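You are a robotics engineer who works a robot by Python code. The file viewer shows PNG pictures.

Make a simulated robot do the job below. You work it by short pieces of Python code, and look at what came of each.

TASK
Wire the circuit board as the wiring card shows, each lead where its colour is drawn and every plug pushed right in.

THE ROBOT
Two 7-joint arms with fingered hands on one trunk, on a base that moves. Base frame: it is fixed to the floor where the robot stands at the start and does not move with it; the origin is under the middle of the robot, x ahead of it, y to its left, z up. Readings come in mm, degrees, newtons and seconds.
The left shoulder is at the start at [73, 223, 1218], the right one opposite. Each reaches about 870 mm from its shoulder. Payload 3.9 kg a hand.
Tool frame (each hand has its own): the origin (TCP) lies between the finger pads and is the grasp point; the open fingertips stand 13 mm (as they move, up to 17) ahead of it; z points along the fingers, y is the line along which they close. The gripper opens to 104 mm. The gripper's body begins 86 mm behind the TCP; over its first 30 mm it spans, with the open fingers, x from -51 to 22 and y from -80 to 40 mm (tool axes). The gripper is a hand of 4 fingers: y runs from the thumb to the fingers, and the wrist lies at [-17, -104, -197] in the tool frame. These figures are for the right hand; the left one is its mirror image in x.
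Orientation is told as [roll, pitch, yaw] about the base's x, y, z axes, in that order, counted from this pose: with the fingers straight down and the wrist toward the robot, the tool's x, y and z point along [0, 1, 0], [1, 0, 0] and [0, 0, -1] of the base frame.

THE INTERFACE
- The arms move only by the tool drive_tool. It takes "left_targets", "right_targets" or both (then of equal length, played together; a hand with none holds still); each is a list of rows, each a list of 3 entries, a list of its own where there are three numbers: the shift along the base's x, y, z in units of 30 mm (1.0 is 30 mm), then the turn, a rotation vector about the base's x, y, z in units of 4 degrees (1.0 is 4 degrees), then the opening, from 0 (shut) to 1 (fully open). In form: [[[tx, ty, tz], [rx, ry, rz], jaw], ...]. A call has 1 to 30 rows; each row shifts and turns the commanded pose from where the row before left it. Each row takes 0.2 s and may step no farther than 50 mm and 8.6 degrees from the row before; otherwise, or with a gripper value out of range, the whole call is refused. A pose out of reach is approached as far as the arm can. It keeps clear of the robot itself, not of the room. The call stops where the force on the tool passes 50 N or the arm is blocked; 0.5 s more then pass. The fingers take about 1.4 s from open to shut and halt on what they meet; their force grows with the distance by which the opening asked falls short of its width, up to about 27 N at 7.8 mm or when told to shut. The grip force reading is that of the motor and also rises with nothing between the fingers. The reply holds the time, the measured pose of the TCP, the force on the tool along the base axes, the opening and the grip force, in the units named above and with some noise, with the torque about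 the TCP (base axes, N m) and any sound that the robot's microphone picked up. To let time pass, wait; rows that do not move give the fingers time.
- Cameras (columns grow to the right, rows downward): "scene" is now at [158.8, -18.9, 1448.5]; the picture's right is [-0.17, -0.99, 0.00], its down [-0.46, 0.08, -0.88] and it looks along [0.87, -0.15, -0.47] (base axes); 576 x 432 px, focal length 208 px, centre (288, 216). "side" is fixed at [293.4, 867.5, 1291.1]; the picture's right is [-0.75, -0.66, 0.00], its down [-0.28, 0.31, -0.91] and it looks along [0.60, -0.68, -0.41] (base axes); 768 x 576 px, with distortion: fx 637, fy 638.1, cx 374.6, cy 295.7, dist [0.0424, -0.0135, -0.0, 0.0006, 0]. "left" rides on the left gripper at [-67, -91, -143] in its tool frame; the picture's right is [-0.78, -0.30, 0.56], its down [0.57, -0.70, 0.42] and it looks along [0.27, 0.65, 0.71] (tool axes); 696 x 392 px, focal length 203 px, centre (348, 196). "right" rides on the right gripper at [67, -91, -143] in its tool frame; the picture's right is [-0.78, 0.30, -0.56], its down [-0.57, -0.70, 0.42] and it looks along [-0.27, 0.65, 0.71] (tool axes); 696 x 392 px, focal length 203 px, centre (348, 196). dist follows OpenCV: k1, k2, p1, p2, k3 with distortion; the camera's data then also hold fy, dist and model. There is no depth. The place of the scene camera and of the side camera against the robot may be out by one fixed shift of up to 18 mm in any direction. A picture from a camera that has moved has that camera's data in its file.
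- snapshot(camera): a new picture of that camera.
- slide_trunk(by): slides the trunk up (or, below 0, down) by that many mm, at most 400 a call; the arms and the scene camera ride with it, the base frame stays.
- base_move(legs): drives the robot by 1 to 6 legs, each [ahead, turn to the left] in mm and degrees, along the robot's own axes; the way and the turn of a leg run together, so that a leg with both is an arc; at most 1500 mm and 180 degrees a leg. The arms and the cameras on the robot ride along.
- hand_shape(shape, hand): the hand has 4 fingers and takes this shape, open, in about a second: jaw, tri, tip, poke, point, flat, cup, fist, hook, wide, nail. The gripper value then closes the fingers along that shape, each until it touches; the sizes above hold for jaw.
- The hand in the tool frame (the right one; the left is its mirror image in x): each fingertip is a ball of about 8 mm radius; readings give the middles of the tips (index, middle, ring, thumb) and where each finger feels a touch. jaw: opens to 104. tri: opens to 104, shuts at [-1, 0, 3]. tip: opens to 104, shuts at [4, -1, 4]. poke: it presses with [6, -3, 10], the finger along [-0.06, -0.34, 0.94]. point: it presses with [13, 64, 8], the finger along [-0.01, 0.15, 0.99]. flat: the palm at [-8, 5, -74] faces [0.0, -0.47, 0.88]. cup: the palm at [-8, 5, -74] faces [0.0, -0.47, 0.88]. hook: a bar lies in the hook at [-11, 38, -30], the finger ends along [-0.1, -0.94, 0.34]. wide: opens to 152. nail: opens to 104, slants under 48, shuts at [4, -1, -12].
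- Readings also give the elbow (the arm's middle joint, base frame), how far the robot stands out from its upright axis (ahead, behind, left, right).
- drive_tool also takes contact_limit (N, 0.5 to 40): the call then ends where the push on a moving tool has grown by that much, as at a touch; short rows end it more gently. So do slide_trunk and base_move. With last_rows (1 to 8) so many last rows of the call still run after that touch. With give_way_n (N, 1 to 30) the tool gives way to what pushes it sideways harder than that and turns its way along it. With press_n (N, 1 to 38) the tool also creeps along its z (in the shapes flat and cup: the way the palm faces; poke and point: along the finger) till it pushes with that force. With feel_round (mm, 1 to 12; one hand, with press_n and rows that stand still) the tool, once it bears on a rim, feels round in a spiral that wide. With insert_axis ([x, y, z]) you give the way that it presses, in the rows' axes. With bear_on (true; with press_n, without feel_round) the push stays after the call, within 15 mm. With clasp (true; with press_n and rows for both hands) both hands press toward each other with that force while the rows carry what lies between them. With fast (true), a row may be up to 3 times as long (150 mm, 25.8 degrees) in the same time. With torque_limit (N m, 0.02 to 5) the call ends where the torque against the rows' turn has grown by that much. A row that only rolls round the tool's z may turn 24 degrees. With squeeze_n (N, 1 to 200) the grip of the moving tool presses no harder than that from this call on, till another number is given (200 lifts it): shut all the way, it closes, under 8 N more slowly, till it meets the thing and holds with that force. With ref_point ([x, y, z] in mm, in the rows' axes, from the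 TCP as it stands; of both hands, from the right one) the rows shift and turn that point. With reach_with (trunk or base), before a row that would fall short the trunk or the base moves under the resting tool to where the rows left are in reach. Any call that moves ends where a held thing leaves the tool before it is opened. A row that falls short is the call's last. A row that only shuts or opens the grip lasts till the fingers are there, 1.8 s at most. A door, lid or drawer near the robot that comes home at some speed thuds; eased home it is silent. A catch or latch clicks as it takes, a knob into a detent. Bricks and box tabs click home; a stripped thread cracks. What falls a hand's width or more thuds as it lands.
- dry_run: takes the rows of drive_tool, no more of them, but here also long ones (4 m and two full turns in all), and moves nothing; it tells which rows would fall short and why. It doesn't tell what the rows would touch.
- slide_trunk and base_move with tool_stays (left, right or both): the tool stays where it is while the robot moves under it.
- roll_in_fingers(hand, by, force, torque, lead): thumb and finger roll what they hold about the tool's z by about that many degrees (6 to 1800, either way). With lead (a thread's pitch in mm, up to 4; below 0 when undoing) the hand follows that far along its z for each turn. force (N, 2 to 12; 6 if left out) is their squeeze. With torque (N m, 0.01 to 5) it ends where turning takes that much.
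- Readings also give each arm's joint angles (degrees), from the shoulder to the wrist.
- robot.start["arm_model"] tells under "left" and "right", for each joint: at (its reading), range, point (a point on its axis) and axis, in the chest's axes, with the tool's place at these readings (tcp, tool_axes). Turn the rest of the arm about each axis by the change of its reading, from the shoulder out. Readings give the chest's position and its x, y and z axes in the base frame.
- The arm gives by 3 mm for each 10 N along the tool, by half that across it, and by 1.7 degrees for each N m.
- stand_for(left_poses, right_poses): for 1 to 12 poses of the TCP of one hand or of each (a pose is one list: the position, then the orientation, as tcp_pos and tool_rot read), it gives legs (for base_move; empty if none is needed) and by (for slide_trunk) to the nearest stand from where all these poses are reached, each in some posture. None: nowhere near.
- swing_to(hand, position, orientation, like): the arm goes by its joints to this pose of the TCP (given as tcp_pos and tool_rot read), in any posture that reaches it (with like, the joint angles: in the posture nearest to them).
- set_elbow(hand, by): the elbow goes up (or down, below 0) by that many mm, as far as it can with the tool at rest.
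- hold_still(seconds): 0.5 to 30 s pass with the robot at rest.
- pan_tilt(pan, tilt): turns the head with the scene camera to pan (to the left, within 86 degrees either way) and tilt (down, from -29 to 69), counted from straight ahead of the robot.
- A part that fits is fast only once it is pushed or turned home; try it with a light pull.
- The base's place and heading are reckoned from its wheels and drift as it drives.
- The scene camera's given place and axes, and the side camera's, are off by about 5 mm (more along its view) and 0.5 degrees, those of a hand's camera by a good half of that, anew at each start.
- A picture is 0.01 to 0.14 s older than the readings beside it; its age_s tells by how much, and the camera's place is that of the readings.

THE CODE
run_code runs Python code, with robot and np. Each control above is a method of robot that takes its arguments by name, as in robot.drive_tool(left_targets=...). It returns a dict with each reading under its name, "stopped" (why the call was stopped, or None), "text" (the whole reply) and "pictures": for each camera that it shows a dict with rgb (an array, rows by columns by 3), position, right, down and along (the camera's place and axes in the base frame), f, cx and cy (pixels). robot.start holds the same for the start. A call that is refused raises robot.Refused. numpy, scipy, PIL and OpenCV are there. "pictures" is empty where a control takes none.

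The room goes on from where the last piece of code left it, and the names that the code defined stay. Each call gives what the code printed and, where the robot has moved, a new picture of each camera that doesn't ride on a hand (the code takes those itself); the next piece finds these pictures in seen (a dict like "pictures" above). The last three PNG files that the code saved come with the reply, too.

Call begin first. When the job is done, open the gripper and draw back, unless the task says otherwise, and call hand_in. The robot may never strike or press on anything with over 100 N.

Request:
begin()

```text
The code runs in /workdir/runs/start0.
time_s: 0.0
left_tcp_pos: [448.0, 235.4, 1032.2]
left_tool_rot: [0.0, 0.0, 0.0]
left_ft_force: [-0.7, 0.0, -0.4]
left_moment: [-0.02, 0.0, 0.03]
left_width: 103.6
left_finger_force: 0.2
left_shape: jaw
left_fingertips: [[-11.1, 59.6, 3.0], [10.3, 60.1, 3.7], [35.2, 60.2, -0.1], [-0.6, -60.0, 1.0]]
left_joint angles: [8.6, 13.3, -6.2, 143.7, 7.8, -113.5, 17.1]
left_elbow: [144.0, 282.1, 942.8]
right_tcp_pos: [457.2, -214.1, 1004.3]
right_tool_rot: [0.0, 0.1, 0.0]
right_ft_force: [0.0, 0.9, -0.1]
right_moment: [-0.01, 0.01, 0.03]
right_width: 103.5
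right_finger_force: 0.1
right_shape: jaw
right_fingertips: [[11.7, 58.7, 3.2], [-10.6, 60.2, 3.9], [-35.3, 58.4, -0.1], [0.1, -59.8, 0.5]]
right_joint angles: [5.3, 34.1, -14.2, 143.7, 19.0, -101.7, 36.8]
right_elbow: [125.9, -377.8, 978.0]
trunk travel left (down, up): [-671.0, 269.0]
robot x, y, heading: [2.9, -1.4, -0.1]
stands out: [534.0, 235.0, 344.0, 451.0]
chest position: [-0.0, -0.1, 1217.1]
chest axes: [[1.0, 0.0, -0.0001], [0.0, 1.0, 0.0], [0.0001, 0.0, 1.0]]
head pan, tilt: [-9.9, 28.1]
at 0 s; pictures: scene, side
```

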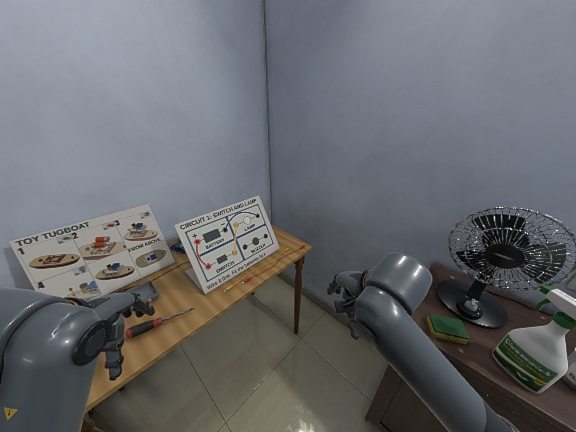

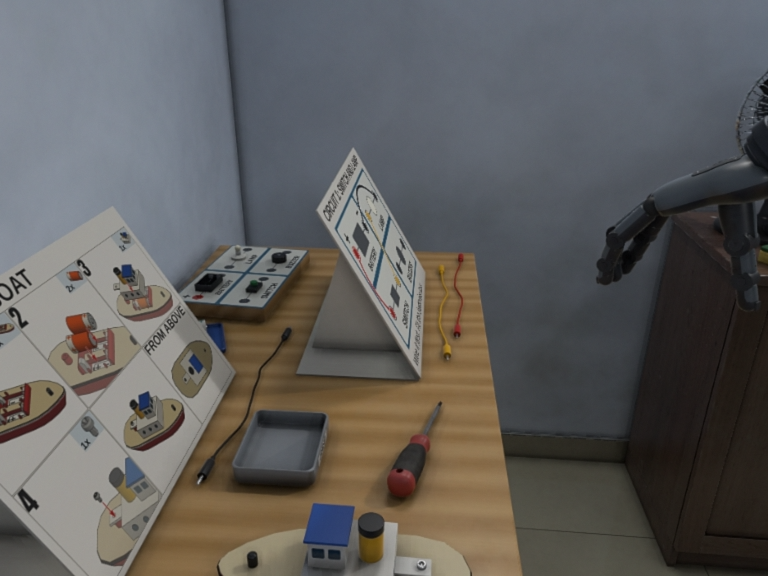

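```python
import numpy as np, cv2, json
from PIL import Image
print(robot.start.keys())
print(robot.start['arm_model'])
for k,v in robot.start['pictures'].items():
    print(k,{a:b for a,b in v.items() if a!='rgb'})
def save(name,rgb,crop=None,s=1):
    if crop is not None:
        x0,y0,x1,y1=crop
        rgb=rgb[y0:y1,x0:x1]
    if s!=1:
        rgb=cv2.resize(np.ascontiguousarray(rgb),None,fx=s,fy=s,interpolation=cv2.INTER_CUBIC)
    Image.fromarray(rgb).save(name)
P0=robot.start['pictures']
save('a.png',P0['scene']['rgb'],(150,180,330,310),6)
save('b.png',P0['side']['rgb'],(160,130,500,400),3)
r=robot.snapshot(camera='left')
print(r['text'])
print({a:b for a,b in r['pictures']['left'].items() if a!='rgb'})
save('c.png',r['pictures']['left']['rgb'],None,2)
```

```text
dict_keys(['stopped', 'text', 'time_s', 'left_tcp_pos', 'left_tool_rot', 'left_ft_force', 'left_moment', 'left_width', 'left_finger_force', 'left_shape', 'left_fingertips', 'left_joint angles', 'left_elbow', 'right_tcp_pos', 'right_tool_rot', 'right_ft_force', 'right_moment', 'right_width', 'right_finger_force', 'right_shape', 'right_fingertips', 'right_joint angles', 'right_elbow', 'trunk travel left (down, up)', 'robot x, y, heading', 'stands out', 'chest position', 'chest axes', 'head pan, tilt', 'pictures', 'arm_model'])
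{'left': {'at': [8.6, 13.26, -6.16, 143.74, 7.83, -113.47, 17.12], 'range': [[-66.0, 170.0], [-23.0, 147.0], [-147.0, 147.0], [2.0, 144.0], [-164.0, 164.0], [-115.0, 115.0], [-172.0, 172.0]], 'point': [[69.8, 153.6, 0.1], [72.9, 223.0, 0.3], [85.9, 242.6, -83.2], [145.3, 283.9, -274.6], [221.8, 254.9, -196.5], [343.0, 251.2, 10.4], [376.1, 251.2, -33.5]], 'axis': [[0.0, -0.9553, -0.2955], [0.9887, -0.0442, 0.143], [-0.1493, -0.226, 0.9626], [-0.1162, -0.9628, -0.2441], [-0.4604, 0.27, -0.8457], [-0.235, -0.9557, -0.1771], [-0.6018, 0.0, 0.7986]], 'slides': [False, False, False, False, False, False, False], 'tcp': [447.4, 234.4, -186.1], 'tool_axes': [[-0.0001, 1.0, 0.0], [1.0, 0.0001, 0.0], [0.0, 0.0, -1.0]]}, 'right': {'at': [5.28, 34.13, -14.19, 143.72, 19.05, -101.68, 36.78], 'range': [[-66.0, 170.0], [-23.0, 147.0], [-147.0, 147.0], [2.0, 144.0], [-164.0, 164.0], [-115.0, 115.0], [-172.0, 172.0]], 'point': [[69.8, -153.5, 0.1], [71.7, -223.0, 0.2], [79.4, -271.6, -71.3], [126.2, -378.1, -239.6], [206.1, -318.4, -186.3], [352.4, -231.6, -17.3], [385.5, -231.6, -61.2]], 'axis': [[0.0, -0.9553, 0.2955], [-0.9957, -0.0272, -0.0881], [0.0882, -0.5599, -0.8239], [0.2181, -0.7962, 0.5644], [0.504, 0.5871, 0.6335], [0.4789, -0.8004, 0.3607], [0.6019, 0.0002, -0.7986]], 'slides': [False, False, False, False, False, False, False], 'tcp': [456.8, -214.8, -213.8], 'tool_axes': [[-0.0009, 1.0, -0.0004], [1.0, 0.0009, 0.0001], [0.0001, -0.0004, -1.0]]}}
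scene {'position': array([ 158.8,  -18.9, 1448.5]), 'right': array([-0.1713, -0.9852,  0.    ]), 'down': array([-0.4635,  0.0806, -0.8824]), 'along': array([ 0.8694, -0.1512, -0.4704]), 'f': 207.5, 'cx': 288.0, 'cy': 216.0, 'age_s': 0.063}
right {'position': array([ 366.9, -147.6, 1145.2]), 'right': array([ 0.2964, -0.7756,  0.5573]), 'down': array([-0.7015, -0.5728, -0.4241]), 'along': array([ 0.6481, -0.2653, -0.7138]), 'f': 203.4, 'cx': 348.0, 'cy': 196.0, 'age_s': 0.063}
left {'position': array([ 356.4,  167.9, 1173.2]), 'right': array([-0.2957, -0.7761, -0.5569]), 'down': array([-0.702 ,  0.5719, -0.4243]), 'along': array([ 0.6479,  0.2656, -0.714 ]), 'f': 203.4, 'cx': 348.0, 'cy': 196.0, 'age_s': 0.081}
side {'position': array([ 293.4,  867.5, 1291.1]), 'right': array([-0.747 , -0.6648,  0.    ]), 'down': array([-0.2759,  0.31  , -0.9098]), 'along': array([ 0.6049, -0.6796, -0.4149]), 'f': 637.0, 'cx': 374.6, 'cy': 295.7, 'fy': 638.1, 'dist': array([ 0.0424, -0.0135, -0.    ,  0.0006,  0.    ]), 'model': 'radial', 'age_s': 0.084}
taken
{'position': array([ 356.4,  167.9, 1173.2]), 'right': array([-0.2957, -0.7761, -0.5569]), 'down': array([-0.702 ,  0.5719, -0.4243]), 'along': array([ 0.6479,  0.2656, -0.714 ]), 'f': 203.4, 'cx': 348.0, 'cy': 196.0, 'age_s': 0.081}
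at 0 s; pictures: a.png, b.png, c.png
```

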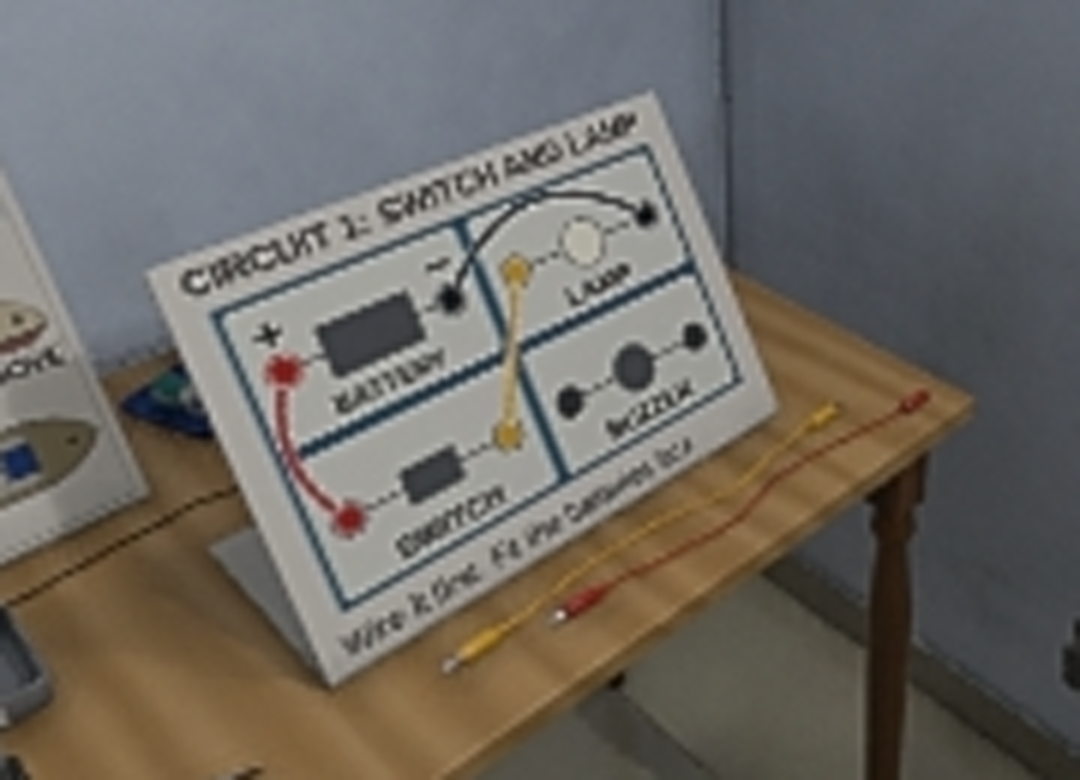

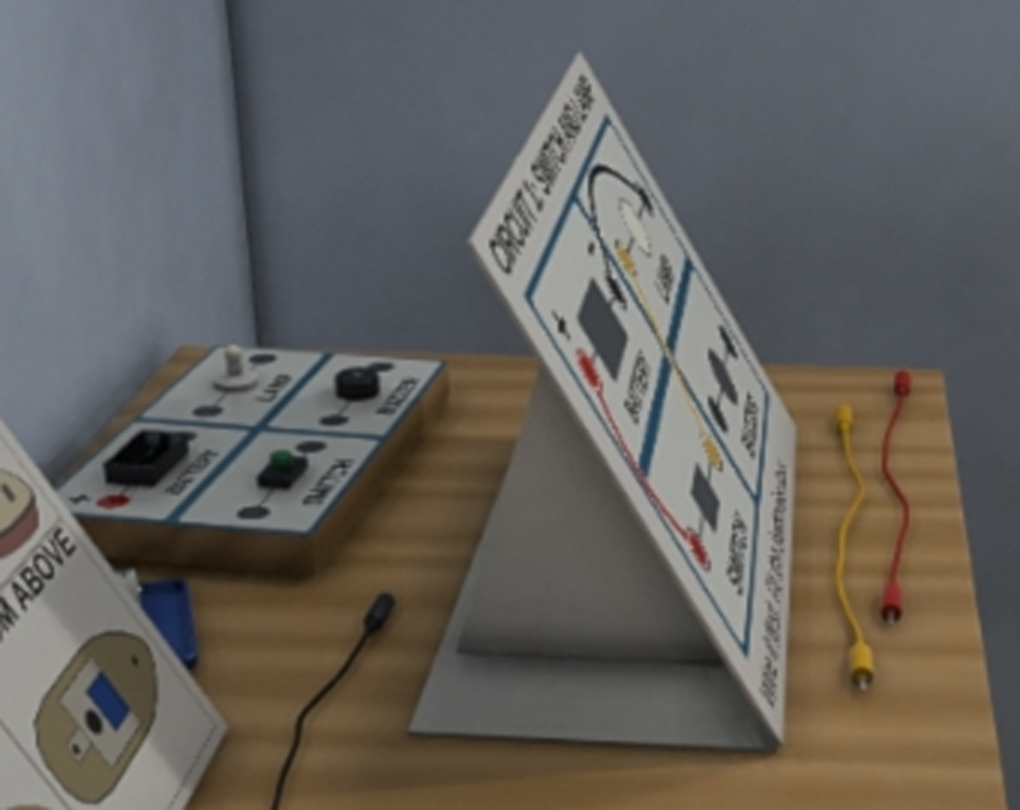

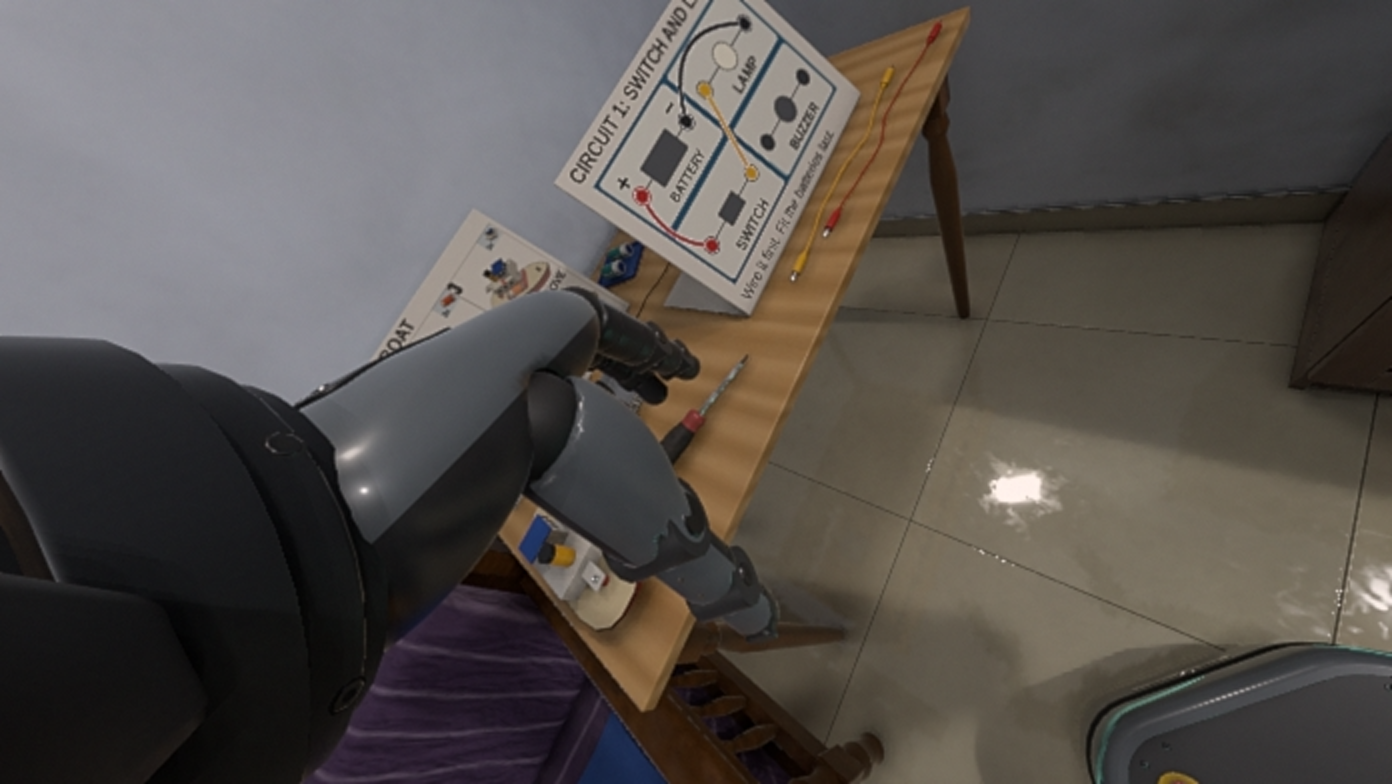

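```python
def ray(p,u,v):
    fx=p['f']; fy=p.get('fy',fx)
    x=(u-p['cx'])/fx; y=(v-p['cy'])/fy
    if 'dist' in p:
        K=np.array([[fx,0,p['cx']],[0,fy,p['cy']],[0,0,1.]])
        x,y=cv2.undistortPoints(np.array([[[u,v]]],float),K,np.array(p['dist'],float))[0,0]
    d=x*np.array(p['right'])+y*np.array(p['down'])+np.array(p['along'])
    return np.array(p['position'],float),d/np.linalg.norm(d)
def proj(p,X):
    d=np.array(X,float)-p['position']
    x,y,z=d@p['right'],d@p['down'],d@p['along']
    x/=z;y/=z
    if 'dist' in p:
        k1,k2,p1,p2,k3=p['dist']; r2=x*x+y*y
        f=1+k1*r2+k2*r2*r2+k3*r2**3
        x,y=x*f+2*p1*x*y+p2*(r2+2*x*x), y*f+p1*(r2+2*y*y)+2*p2*x*y
    return np.array([p['cx']+p['f']*x,p['cy']+p.get('fy',p['f'])*y])
def tri(*obs):
    A=np.zeros((3,3));b=np.zeros(3);rs=[]
    for p,u,v in obs:
        o,d=ray(p,u,v);M=np.eye(3)-np.outer(d,d);A+=M;b+=M@o;rs.append((o,M))
    X=np.linalg.solve(A,b)
    return X.round(1),[round(float(np.linalg.norm(M@(X-o))),1) for o,M in rs]
def onz(p,u,v,z):
    o,d=ray(p,u,v);return (o+d*(z-o[2])/d[2]).round(1)
S=P0['scene'];D=P0['side'];L=P0['left']
def sc(x,y): return (S,150+x/6-.42,180+y/6-.42)
def sd(x,y): return (D,160+x/3-.33,130+y/3-.33)
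def lf(x,y): return (L,x/2,y/2)
print('table corner',tri(sc(973,402),sd(943,370),lf(969,8)))
print('card bl',tri(sc(333,686),sd(780,745),lf(750,316)))
print('card br',tri(sc(776,412),sd(796,425),lf(860,93)))
print('card tl',tri(sc(146,272),sd(470,240),lf(555,183)))
print('card tr',tri(sc(652,91),sd(580,52)))
print('yellow tip',tri(sc(447,668),sd(862,685),lf(793,279)))
print('red tip',tri(sc(555,620),sd(891,618),lf(826,235)))
ims=[]
for pan,tilt in [(50,35),(-50,35),(0,60)]:
    r=robot.pan_tilt(pan=pan,tilt=tilt)
    p=r['pictures'].get('scene') or robot.snapshot(camera='scene')['pictures']['scene']
    ims.append(p)
for i,p in enumerate(ims): save(f'v{i}.png',p['rgb'],None,2)
```

```text
table corner (array([1029.2, -304.3,  771.1]), [7.5, 4.9, 12.2])
card bl (array([789.4, 204.2, 774.8]), [9.1, 3.7, 12.6])
card br (array([1034.4, -127.6,  779.3]), [7.9, 4.5, 12.1])
card tl (array([ 913.6,  292. , 1032.8]), [9.7, 3.3, 11.8])
card tr (array([1157.8,  -38.6, 1041.5]), [3.5, 3.5])
yellow tip (array([791.9, 129.7, 776.8]), [8.3, 3.8, 11.8])
red tip (array([822.4,  59.3, 777.1]), [8.2, 4.5, 12.4])
at 5 s; pictures: scene, side, v0.png, v1.png, v2.png
```

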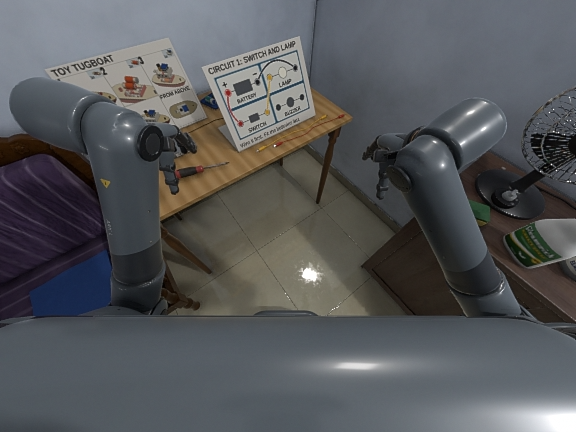

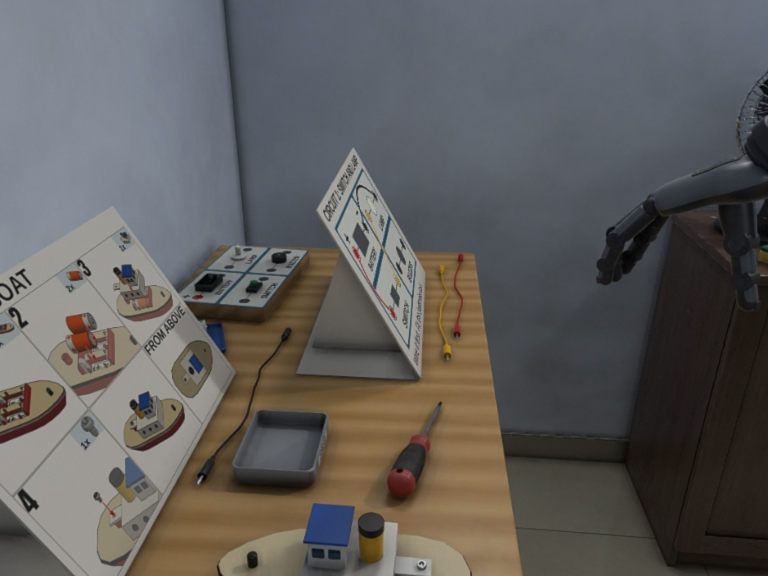

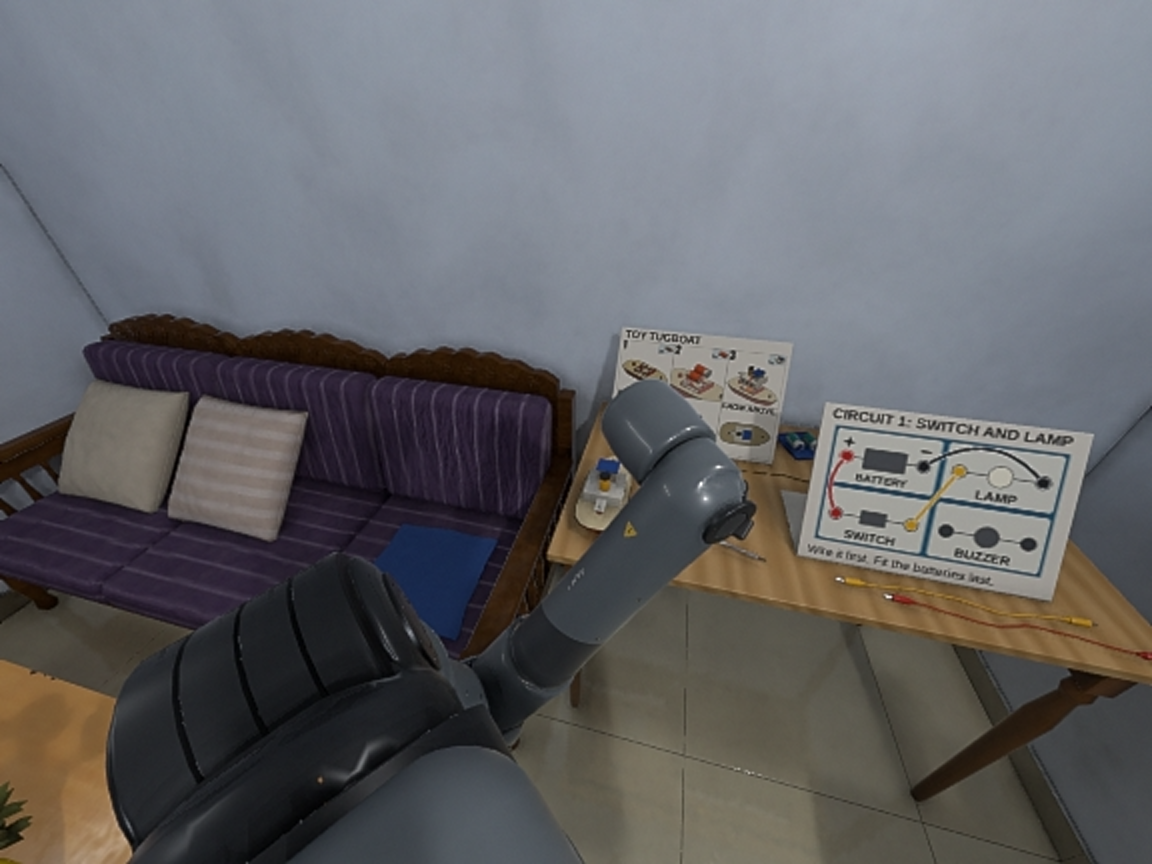

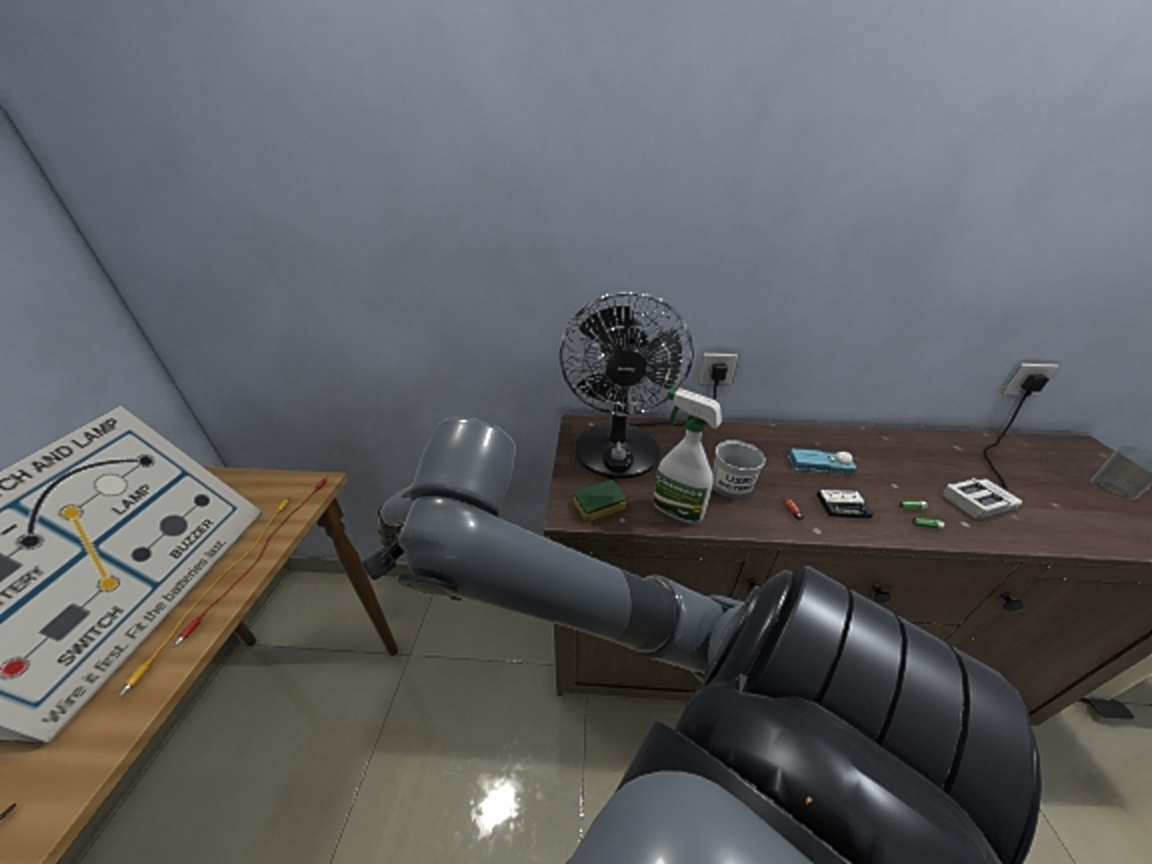

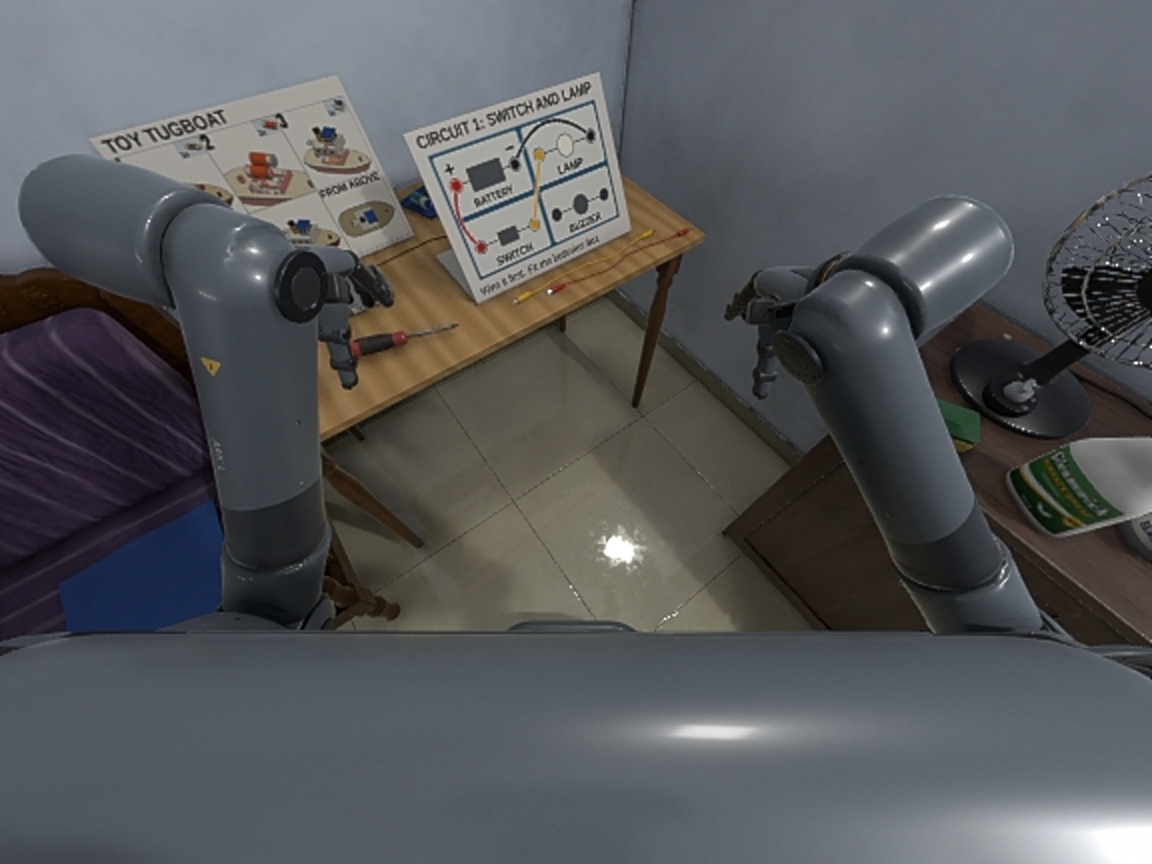

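```python
V0,V1,V2=ims
def v(p,x,y): return (p,x/2-.25,y/2-.25)
print('corner FR',tri(sc(973,402),v(V1,347,474),v(V2,705,238),lf(969,8)))
print('corner FR',tri(sc(973,402),sd(943,370)))
print('corner FL',tri(v(V0,547,557),lf(655,705)))
for z in (760,770):
    print(z)
    print('FR',onz(*v(V2,705,238),z),onz(*sd(943,370),z),onz(*lf(969,8),z))
    print('FL',onz(*v(V0,547,557),z),onz(*lf(655,705),z))
    print('edge',onz(D,521,575,z),onz(D,500,420,z))
    print('BR',onz(*sd(178,347),z))
    print('board',[onz(*sd(*q),z+35) for q in [(445,362),(315,535),(217,348),(58,497)]])
    print('board bottom',onz(*sd(310,572),z),onz(*sd(447,395),z))
    print('card',[onz(*sd(*q),z) for q in [(780,748),(410,733),(796,427)]])
    print('black',onz(D,289,329,z),onz(D,199,484,z))
print('sideboard', onz(*v(V2,724,534),0),onz(*v(V1,558,694),0))
print('legs',onz(*v(V2,636,406),0),onz(*v(V2,422,546),0),onz(*v(V2,562,331),0))
print('sofa leg',onz(*v(V2,392,612),0))
print('wall',onz(*v(V2,790,462),0),onz(*v(V2,672,360),0))
```

```text
corner FR (array([1037.1, -309.9,  766.2]), [8.6, 9.5, 3.2, 12.2])
corner FR (array([1030.5, -300.3,  777.5]), [1.0, 1.0])
corner FL (array([423.4, 536.8, 728.1]), [11.9, 11.9])
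760
FR [1040.4 -311.9  760. ] [1053.7 -338.2  760. ] [1025.1 -310.2  760. ]
FL [416.4 529.2 760. ] [414.1 496.9 760. ]
edge [500.4 410.5 760. ] [656.9 194.3 760. ]
BR [1544.6   28.9  760. ]
board [array([1288.5,  -27.9,  795. ]), array([1129. ,  226.2,  795. ]), array([1438.5,   66. ,  795. ]), array([1291.5,  297.3,  795. ])]
board bottom [1149.1  216.8  760. ] [1305.1  -43.2  760. ]
card [array([807.2, 184.5, 760. ]), array([962.1, 302.5, 760. ]), array([1068.3, -168.8,  760. ])]
black [1087.  208.  760.] [861.1 550.8 760. ]
770
FR [1026.  -306.9  770. ] [1039.4 -315.5  770. ] [1008.9 -298.6  770. ]
FL [412.  522.5 770. ] [412.8 489.  770. ]
edge [496.5 419.1 770. ] [650. 207. 770.]
BR [1521.    44.7  770. ]
board [array([1268.4,   -9.8,  805. ]), array([1112.2,  239.1,  805. ]), array([1415.5,   82.1,  805. ]), array([1271.4,  308.8,  805. ])]
board bottom [1133.   229.1  770. ] [1286.   -26.1  770. ]
card [array([797.5, 197.4, 770. ]), array([949.5, 313.2, 770. ]), array([1053.7, -149.3,  770. ])]
black [1072.   220.4  770. ] [850.4 556.8 770. ]
sideboard [ 536.1 -501.9    0. ] [ 552.2 -507.1    0. ]
legs [1058.6 -240.1    0. ] [495.5 517.9  -0. ] [1465.7   65.4    0. ]
sofa leg [291. 573.   0.]
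wall [ 807.9 -796.5    0. ] [1297.  -412.8    0. ]
at 5 s; pictures: none, as the robot has not moved
```

```python
import time; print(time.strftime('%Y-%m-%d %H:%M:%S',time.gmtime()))
from scipy.spatial.transform import Rotation as Rot
R0=np.array([[0,1,0],[1,0,0],[0,0,-1.]]).T
def rpy2R(rpy): return Rot.from_euler('xyz',rpy,degrees=True).as_matrix()@R0
def R2rpy(R): return Rot.from_matrix(R@R0.T).as_euler('xyz',degrees=True)
AM=robot.start['arm_model']
def fk(hand,q):
    m=AM[hand]; R=np.eye(3); t=np.zeros(3); pts=[];axs=[];Rs=[]
    for i in range(7):
        p=np.array(m['point'][i]);a=np.array(m['axis'][i]);a=a/np.linalg.norm(a)
        pts.append(R@p+t);axs.append(R@a)
        Ri=Rot.from_rotvec(a*np.radians(q[i]-m['at'][i])).as_matrix()
        t=t+R@(p-Ri@p);R=R@Ri;Rs.append((R.copy(),t.copy()))
    return R@np.array(m['tcp'])+t,R@np.array(m['tool_axes']).T,np.array(pts),np.array(axs),Rs
for sh in ['tip','nail','tri']:
    r=robot.hand_shape(shape=sh,hand='right'); print(sh,r['right_fingertips'],r['right_width'])
r=robot.hand_shape(shape='tip',hand='right')
r=robot.drive_tool(right_targets=[[[0,0,0],[0,0,0],0.15]])
print(r['text'])
p=robot.snapshot(camera='right')['pictures']['right']
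save('a.png',p['rgb'],None,2)
save('b.png',r['pictures']['side']['rgb'],(560,100,768,350),4)
```

```text
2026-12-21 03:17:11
tip [[11.9, 57.1, 2.6], [-11.8, -3.0, -40.4], [-29.7, -8.5, -49.2], [0.1, -59.8, 0.5]] 98.3
nail [[11.1, 58.1, 3.1], [-11.7, -2.7, -45.9], [-29.9, -7.1, -53.6], [0.1, -59.8, 0.5]] 98.4
tri [[12.2, 59.4, 3.3], [-10.9, 53.5, 3.2], [-29.9, -7.1, -53.6], [0.1, -59.8, 0.5]] 101.5
time_s: 11.3
left_tcp_pos: [447.9, 235.4, 1032.3]
left_tool_rot: [0.0, 0.0, 0.0]
left_ft_force: [-0.2, -0.6, 0.1]
left_mean force: [0.01, -0.22, -0.3]
left_moment: [0.01, 0.01, 0.0]
left_width: 103.6
left_finger_force: 0.1
left_shape: jaw
left_fingertips: [[-11.1, 59.6, 3.0], [10.3, 60.1, 3.7], [35.2, 60.2, -0.1], [-0.6, -60.0, 1.0]]
left_joint angles: [8.6, 13.3, -6.2, 143.7, 7.8, -113.5, 17.1]
left_elbow: [144.0, 282.1, 942.8]
right_tcp_pos: [457.1, -214.1, 1004.3]
right_tool_rot: [0.0, 0.1, 0.0]
right_ft_force: [0.3, -0.1, -0.7]
right_mean force: [0.05, 0.0, -0.31]
right_moment: [-0.03, -0.02, 0.01]
right_width: 13.4
right_finger_force: 0.1
right_shape: tip
right_fingertips: [[8.3, 10.0, 3.6], [-11.7, -4.4, -46.8], [-29.9, -7.1, -53.6], [1.1, -12.5, 2.0]]
right_joint angles: [5.3, 34.1, -14.2, 143.7, 19.1, -101.7, 36.8]
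right_elbow: [125.9, -377.8, 978.0]
right joints allow a turn about the tool's z of: [30.0, -240.0]
trunk travel left (down, up): [-671.0, 269.0]
robot x, y, heading: [2.9, -1.4, -0.1]
stands out: [525.0, 235.0, 344.0, 451.0]
chest position: [-0.1, -0.1, 1217.1]
chest axes: [[1.0, 0.0, -0.0001], [0.0, 1.0, 0.0], [0.0001, 0.0, 1.0]]
head pan, tilt: [0.0, 59.9]
Traceback (most recent call last):
  File "code4", line 23, in <module>
    save('b.png',r['pictures']['side']['rgb'],(560,100,768,350),4)
                 ~~~~~~~~~~~~~^^^^^^^^
KeyError: 'side'
at 11 s; pictures: scene, side, a.png
```

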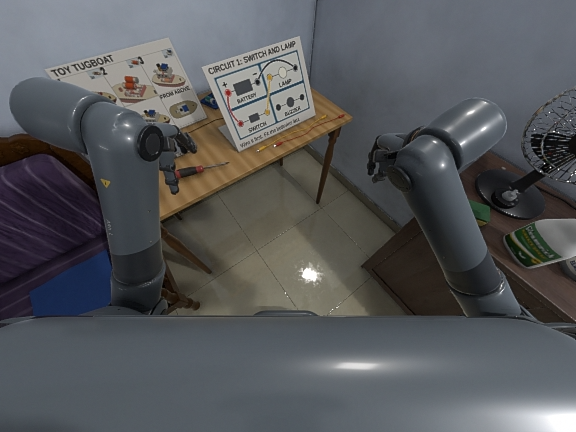

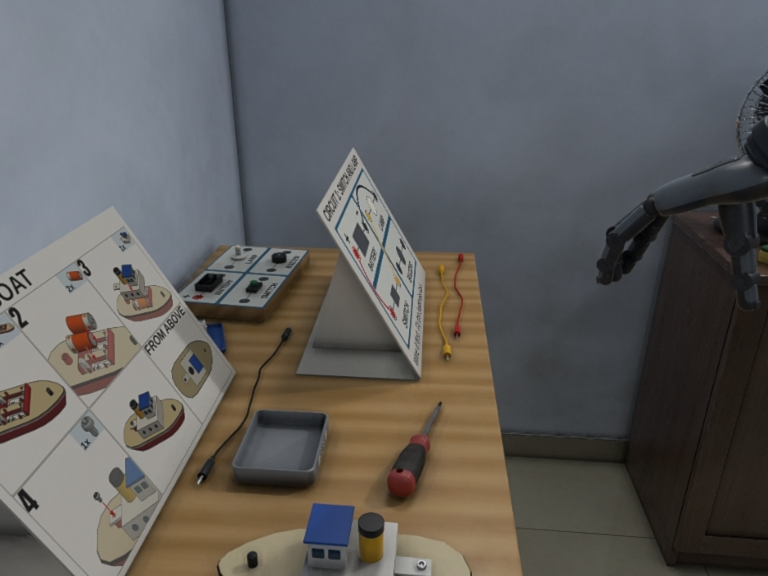

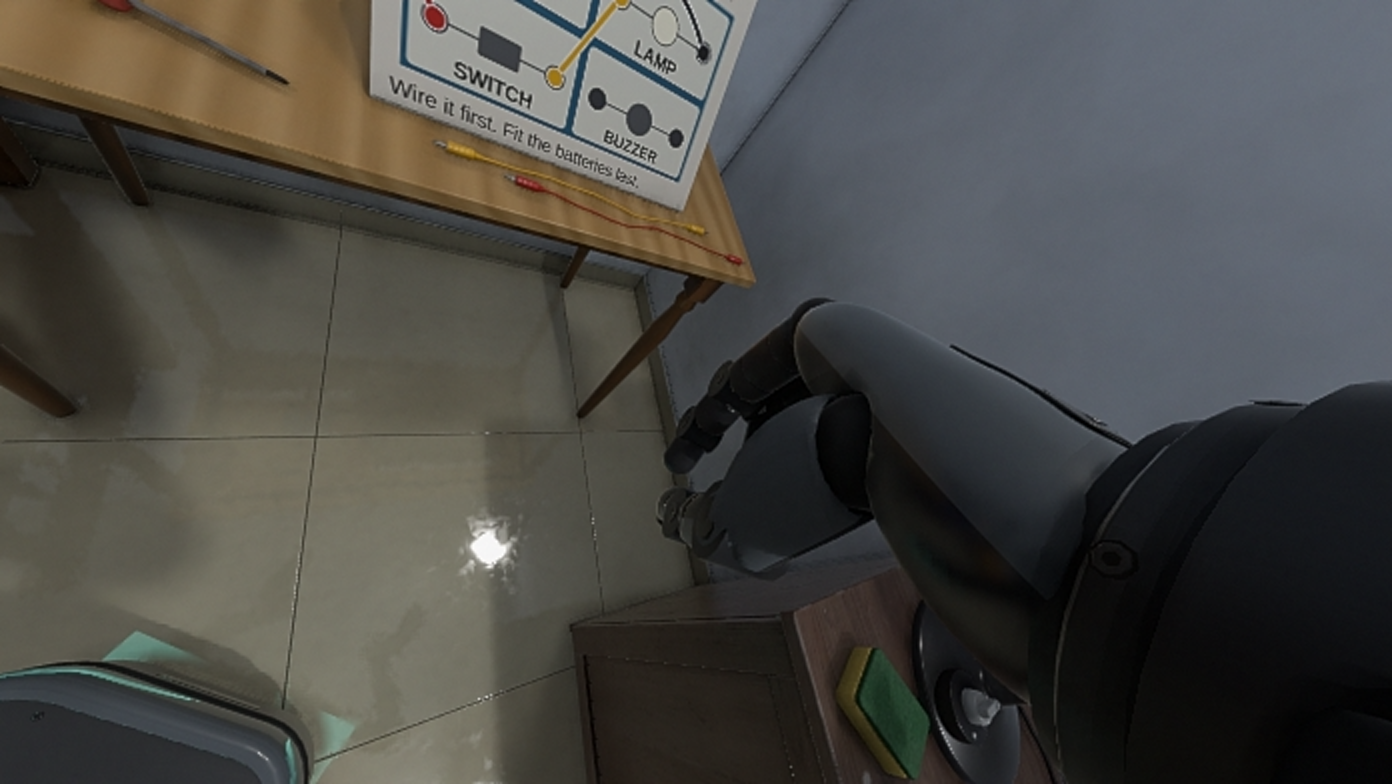

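```python
pR=p
for z in (150,250,300):
    print(z,[onz(pR,x/2,y/2,z)[:2] for x,y in [(0,672),(70,662),(180,680),(280,712),(305,745),(310,780)]],[onz(L,x/2,y/2,z)[:2] for x,y in [(1090,780),(1090,730),(1130,690),(1260,645),(1390,650)]])
print('fan',onz(*v(V1,617,450),830),'spray',onz(*v(V1,682,515),830), 'top corner',tri(v(V1,545,530),(pR,793/2,613/2)))
ST={'r':r}
def upd(r):
    ST['r']=r; return r
def pose(h):
    r=ST['r']; return np.array(r[h+'_tcp_pos'],float),rpy2R(r[h+'_tool_rot'])
JAW={'left':1.0,'right':0.15}
def brief(r,hs=('left','right')):
    for h in hs:
        print(h,r[h+'_tcp_pos'],r[h+'_tool_rot'],'F',r.get(h+'_mean force',r[h+'_ft_force']),'w',r[h+'_width'],'g',r[h+'_finger_force'],'q',r[h+'_joint angles'])
    if r['stopped']: print('STOPPED',r['stopped'])
    known=('time_s','left_','right_','trunk','robot x','stands','chest','head','left joints','right joints')
    for ln in r['text'].split('\n'):
        if not ln.startswith(known) or 'touch' in ln: print('  >',ln)
def mkrows(h,P=None,R=None,jaw=None,step=30,rstep=6,n=None):
    p0,R_0=pose(h)
    dp=np.zeros(3) if P is None else np.array(P,float)-p0
    rv=np.zeros(3) if R is None else np.degrees(Rot.from_matrix(R@R_0.T).as_rotvec())
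    if n is None: n=max(1,int(np.ceil(max(np.linalg.norm(dp)/step,np.linalg.norm(rv)/rstep))))
    j=JAW[h] if jaw is None else jaw
    return [[list(map(float,dp/n/30)),list(map(float,rv/n/4)),float(j)] for _ in range(n)]
def run(h,rows,quiet=False,**kw):
    for i in range(0,len(rows),30):
        r=upd(robot.drive_tool(**{h+'_targets':rows[i:i+30]},**kw))
        JAW[h]=rows[i:i+30][-1][2]
        if r['stopped']: break
    if not quiet or r['stopped']: brief(r,(h,))
    return r
def goto(h,P=None,R=None,jaw=None,step=30,rstep=6,quiet=False,**kw):
    return run(h,mkrows(h,P,R,jaw,step,rstep),quiet,**kw)
def snap(c): return robot.snapshot(camera=c)['pictures'][c]
r=upd(robot.slide_trunk(by=200)); brief(r)
r=upd(robot.set_elbow(hand='right',by=-35)); brief(r); print(r['stands out'],r['right_elbow'])
rows=mkrows('right',None,rpy2R([0,0,150]))
print(robot.dry_run(right_targets=rows[:30])['text'])
```

```text
150 [array([193.3, 191.4]), array([220. , 146.8]), array([237.2,  33.4]), array([ 239.7, -100.1]), array([ 216., -158.]), array([ 184.4, -193.3])] [array([166.3, 204.5]), array([215.1, 161. ]), array([241.5,  77.2]), array([240.2, -98. ]), array([ 196.7, -200.3])]
250 [array([210.8, 157.4]), array([234.8, 117.2]), array([250.2,  15.2]), array([ 252.5, -104.8]), array([ 231.1, -156.9]), array([ 202.7, -188.7])] [array([184.9, 201. ]), array([228.9, 161.6]), array([252.7,  86.1]), array([251.6, -72. ]), array([ 212.3, -164.3])]
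300 [array([219.5, 140.3]), array([242.2, 102.4]), array([256.7,   6.1]), array([ 258.9, -107.2]), array([ 238.7, -156.4]), array([ 211.9, -186.4])] [array([194.2, 199.2]), array([235.8, 162. ]), array([258.3,  90.5]), array([257.3, -59. ]), array([ 220.1, -146.4])]
fan [ 553.8 -751.8  830. ] spray [ 331.5 -661.   830. ] top corner (array([ 504.7, -451.2,  830.4]), [7.6, 7.6])
left [447.3, 232.7, 1230.4] [0.0, 0.1, 0.0] F [-0.5, -0.1, -0.1] w 103.6 g 0.0 q [8.6, 13.3, -6.3, 143.7, 7.8, -113.4, 17.2]
right [457.5, -215.0, 1202.6] [0.0, 0.1, 0.0] F [0.7, 0.5, -0.8] w 17.2 g 0.1 q [5.3, 34.0, -14.2, 143.7, 19.0, -101.7, 36.7]
left [447.5, 233.2, 1230.9] [0.0, 0.0, 0.0] F [0.3, -0.3, 0.0] w 103.6 g 0.0 q [8.6, 13.3, -6.2, 143.8, 7.9, -113.5, 17.2]
right [455.6, -213.6, 1204.8] [0.1, 0.1, 0.0] F [0.1, -0.4, -0.1] w 17.2 g 0.0 q [5.3, 17.1, -12.0, 141.7, 7.3, -106.8, 22.8]
[525.0, 235.0, 345.0, 366.0] [128.4, -300.1, 1144.2]
every row is in reach
right fingertips at the last pose, as now bent (base frame): [[440.0, -214.0, 1200.0], [466.0, -207.0, 1250.0], [478.0, -192.0, 1258.0], [472.0, -223.0, 1201.0]]
at 15 s; pictures: scene, side
```

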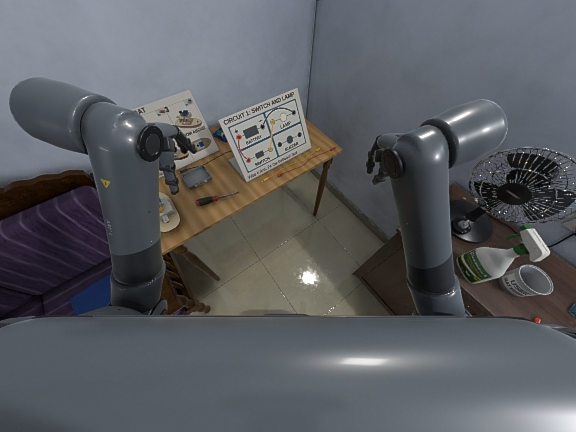

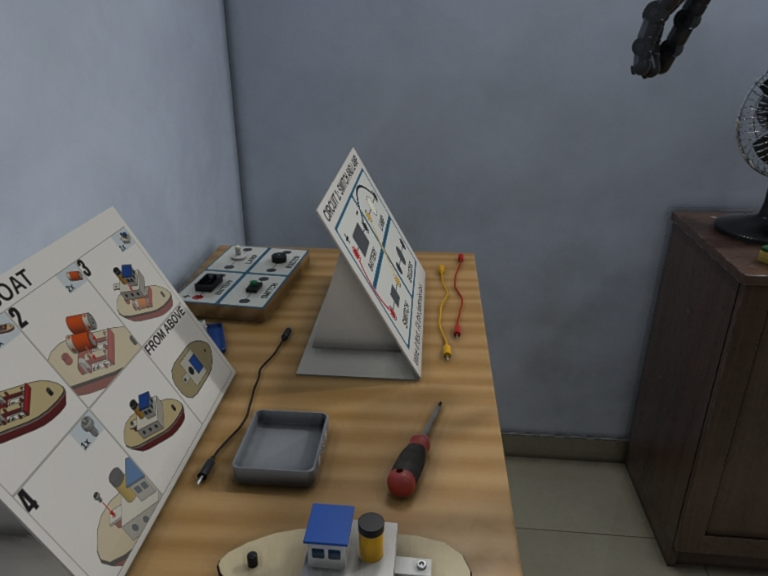

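```python
r=goto('right',None,rpy2R([0,0,140]))
pb=snap('right'); save('a.png',pb['rgb'],None,2)
print({a:b for a,b in pb.items() if a!='rgb'})
r=goto('right',None,rpy2R([0,0,0]))
```

```text
right [456.8, -215.4, 1202.8] [-0.3, -0.2, 140.0] F [1.1, -0.3, -0.2] w 17.2 g 0.0 q [44.4, 64.5, -32.6, 107.5, 117.8, -104.8, -86.0]
{'position': array([ 482.6, -325.6, 1344.9]), 'right': array([0.2727, 0.7801, 0.5631]), 'down': array([ 0.9056, -0.0106, -0.4239]), 'along': array([-0.3247,  0.6256, -0.7093]), 'f': 203.4, 'cx': 348.0, 'cy': 196.0, 'age_s': 0.078}
right [456.8, -215.1, 1202.6] [0.3, -0.1, -0.2] F [0.1, 1.3, -0.2] w 17.3 g 0.1 q [5.0, 34.6, -14.0, 143.8, 19.4, -101.1, 37.3]
at 26 s; pictures: scene, side, a.png
```

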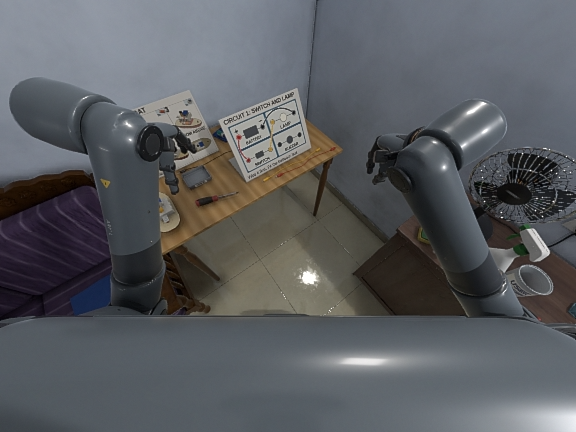

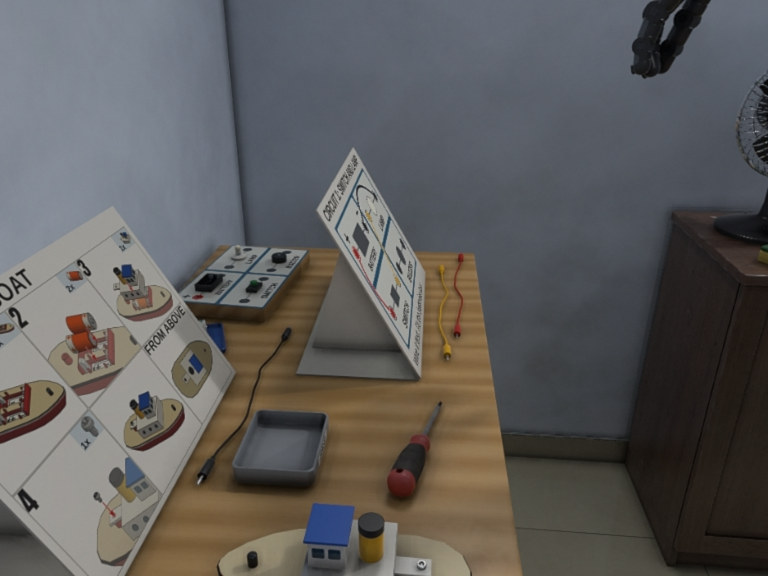

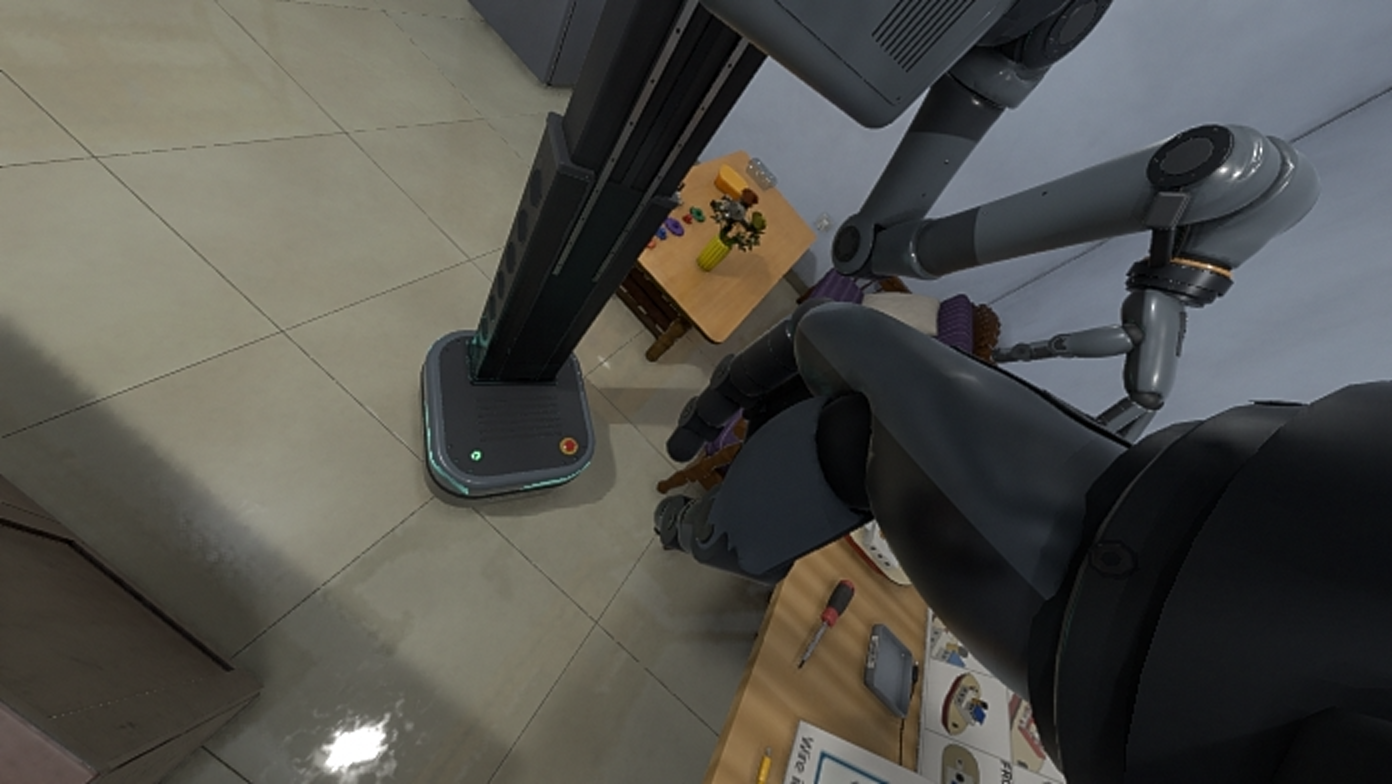

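```python
for z in (180,220,260):
    print(z,[onz(pb,x/2,y/2,z) for x,y in [(472,381),(556,381),(440,470),(470,490),(575,470),(590,430),(430,360),(445,335)]])
def onplane(p,u,v,n,c):
    o,d=ray(p,u,v);n=np.array(n,float);return (o+d*(c-o@n)/(d@n)).round(1)
for x,y in [(590,176),(560,165),(472,381),(690,0)]:
    print([onplane(pb,x/2,y/2,[0,1,0],yy) for yy in (-80,-100)])
for x,y in [(675,200),(556,381),(765,55),(880,125)]:
    print([onplane(pb,x/2,y/2,[0,1,0],yy) for yy in (80,100)])
```

```text
180 [array([-94.5, -98.7, 180. ]), array([-96.2, 141.4, 180. ]), array([ 154.3, -190.6,  180. ]), array([ 215.2, -129.1,  180. ]), array([200.3, 150.5, 180. ]), array([ 77.9, 222.4, 180. ]), array([-158.1, -195.8,  180. ]), array([-241.4, -155.4,  180. ])]
220 [array([ -74.7, -106.5,  220. ]), array([-76.3, 125.3, 220. ]), array([ 165.6, -195.3,  220. ]), array([ 224.4, -135.8,  220. ]), array([210. , 134.1, 220. ]), array([ 91.8, 203.6, 220. ]), array([-136.1, -200.3,  220. ]), array([-216.5, -161.2,  220. ])]
260 [array([ -54.9, -114.3,  260. ]), array([-56.5, 109.3, 260. ]), array([ 176.8, -199.9,  260. ]), array([ 233.6, -142.6,  260. ]), array([219.7, 117.8, 260. ]), array([105.7, 184.8, 260. ]), array([-114.1, -204.7,  260. ]), array([-191.7, -167. ,  260. ])]
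[array([-20.5, -80. , 982.8]), array([  20.5, -100. , 1012.3])]
[array([-127.7,  -80. ,  907. ]), array([ -78. , -100. ,  942.6])]
[array([-142.1,  -80. ,   84.1]), array([ -91.2, -100. ,  186.8])]
[array([  10. ,  -80. , 1223.3]), array([  48.5, -100. , 1233.2])]
[array([-43.8,  80. , 975.1]), array([-69.8, 100. , 956.8])]
[array([-20.2,  80. , 333.1]), array([-45. , 100. , 283.2])]
[array([ -61.6,   80. , 1206. ]), array([ -88.4,  100. , 1199.1])]
[array([ 155.1,   80. , 1272.3]), array([ 138.9,  100. , 1268.7])]
at 26 s; pictures: none, as the robot has not moved
```

```python
TO=np.array([1028,-307,0.]); TH=36.6
Wv=np.array([np.cos(np.radians(TH)),np.sin(np.radians(TH)),0]); Lv=np.array([-Wv[1],Wv[0],0]); Zv=np.array([0,0,1.])
RT=np.array([Wv,Lv,Zv]).T
def T2W(p): return TO+RT@np.array(p,float)
def W2T(p): return (RT.T@(np.array(p,float)-TO)).round(1)
def base():
    b=ST['r']['robot x, y, heading']; t=W2T([b[0],b[1],0]); print('base w,l,head',t[:2],round(b[2]-TH,1),'out',ST['r']['stands out'],'chest',ST['r']['chest position'])
r=upd(robot.set_elbow(hand='right',by=-35)); base()
r=upd(robot.base_move(legs=[[0,-15],[480,0],[0,20]])); brief(r); base()
r=upd(robot.pan_tilt(pan=0,tilt=55))
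```

```text
base w,l,head [-640.8  856.5] -36.7 out [525.0, 235.0, 345.0, 367.0] chest [-1.0, 1.1, 1417.5]
left [886.6, 139.5, 1231.1] [0.0, 0.1, 4.2] F [0.2, 0.8, 0.5] w 103.6 g 0.0 q [8.7, 13.3, -6.1, 143.7, 7.9, -113.5, 17.1]
right [928.0, -308.2, 1202.8] [0.3, 0.0, 4.2] F [-0.2, 0.7, -0.2] w 17.3 g 0.0 q [5.1, 17.6, -12.0, 141.8, 7.8, -106.4, 23.3]
base w,l,head [-350.  488.] -32.5 out [525.0, 241.0, 344.0, 369.0] chest [457.7, -125.4, 1417.6]
at 33 s; pictures: scene, side
```

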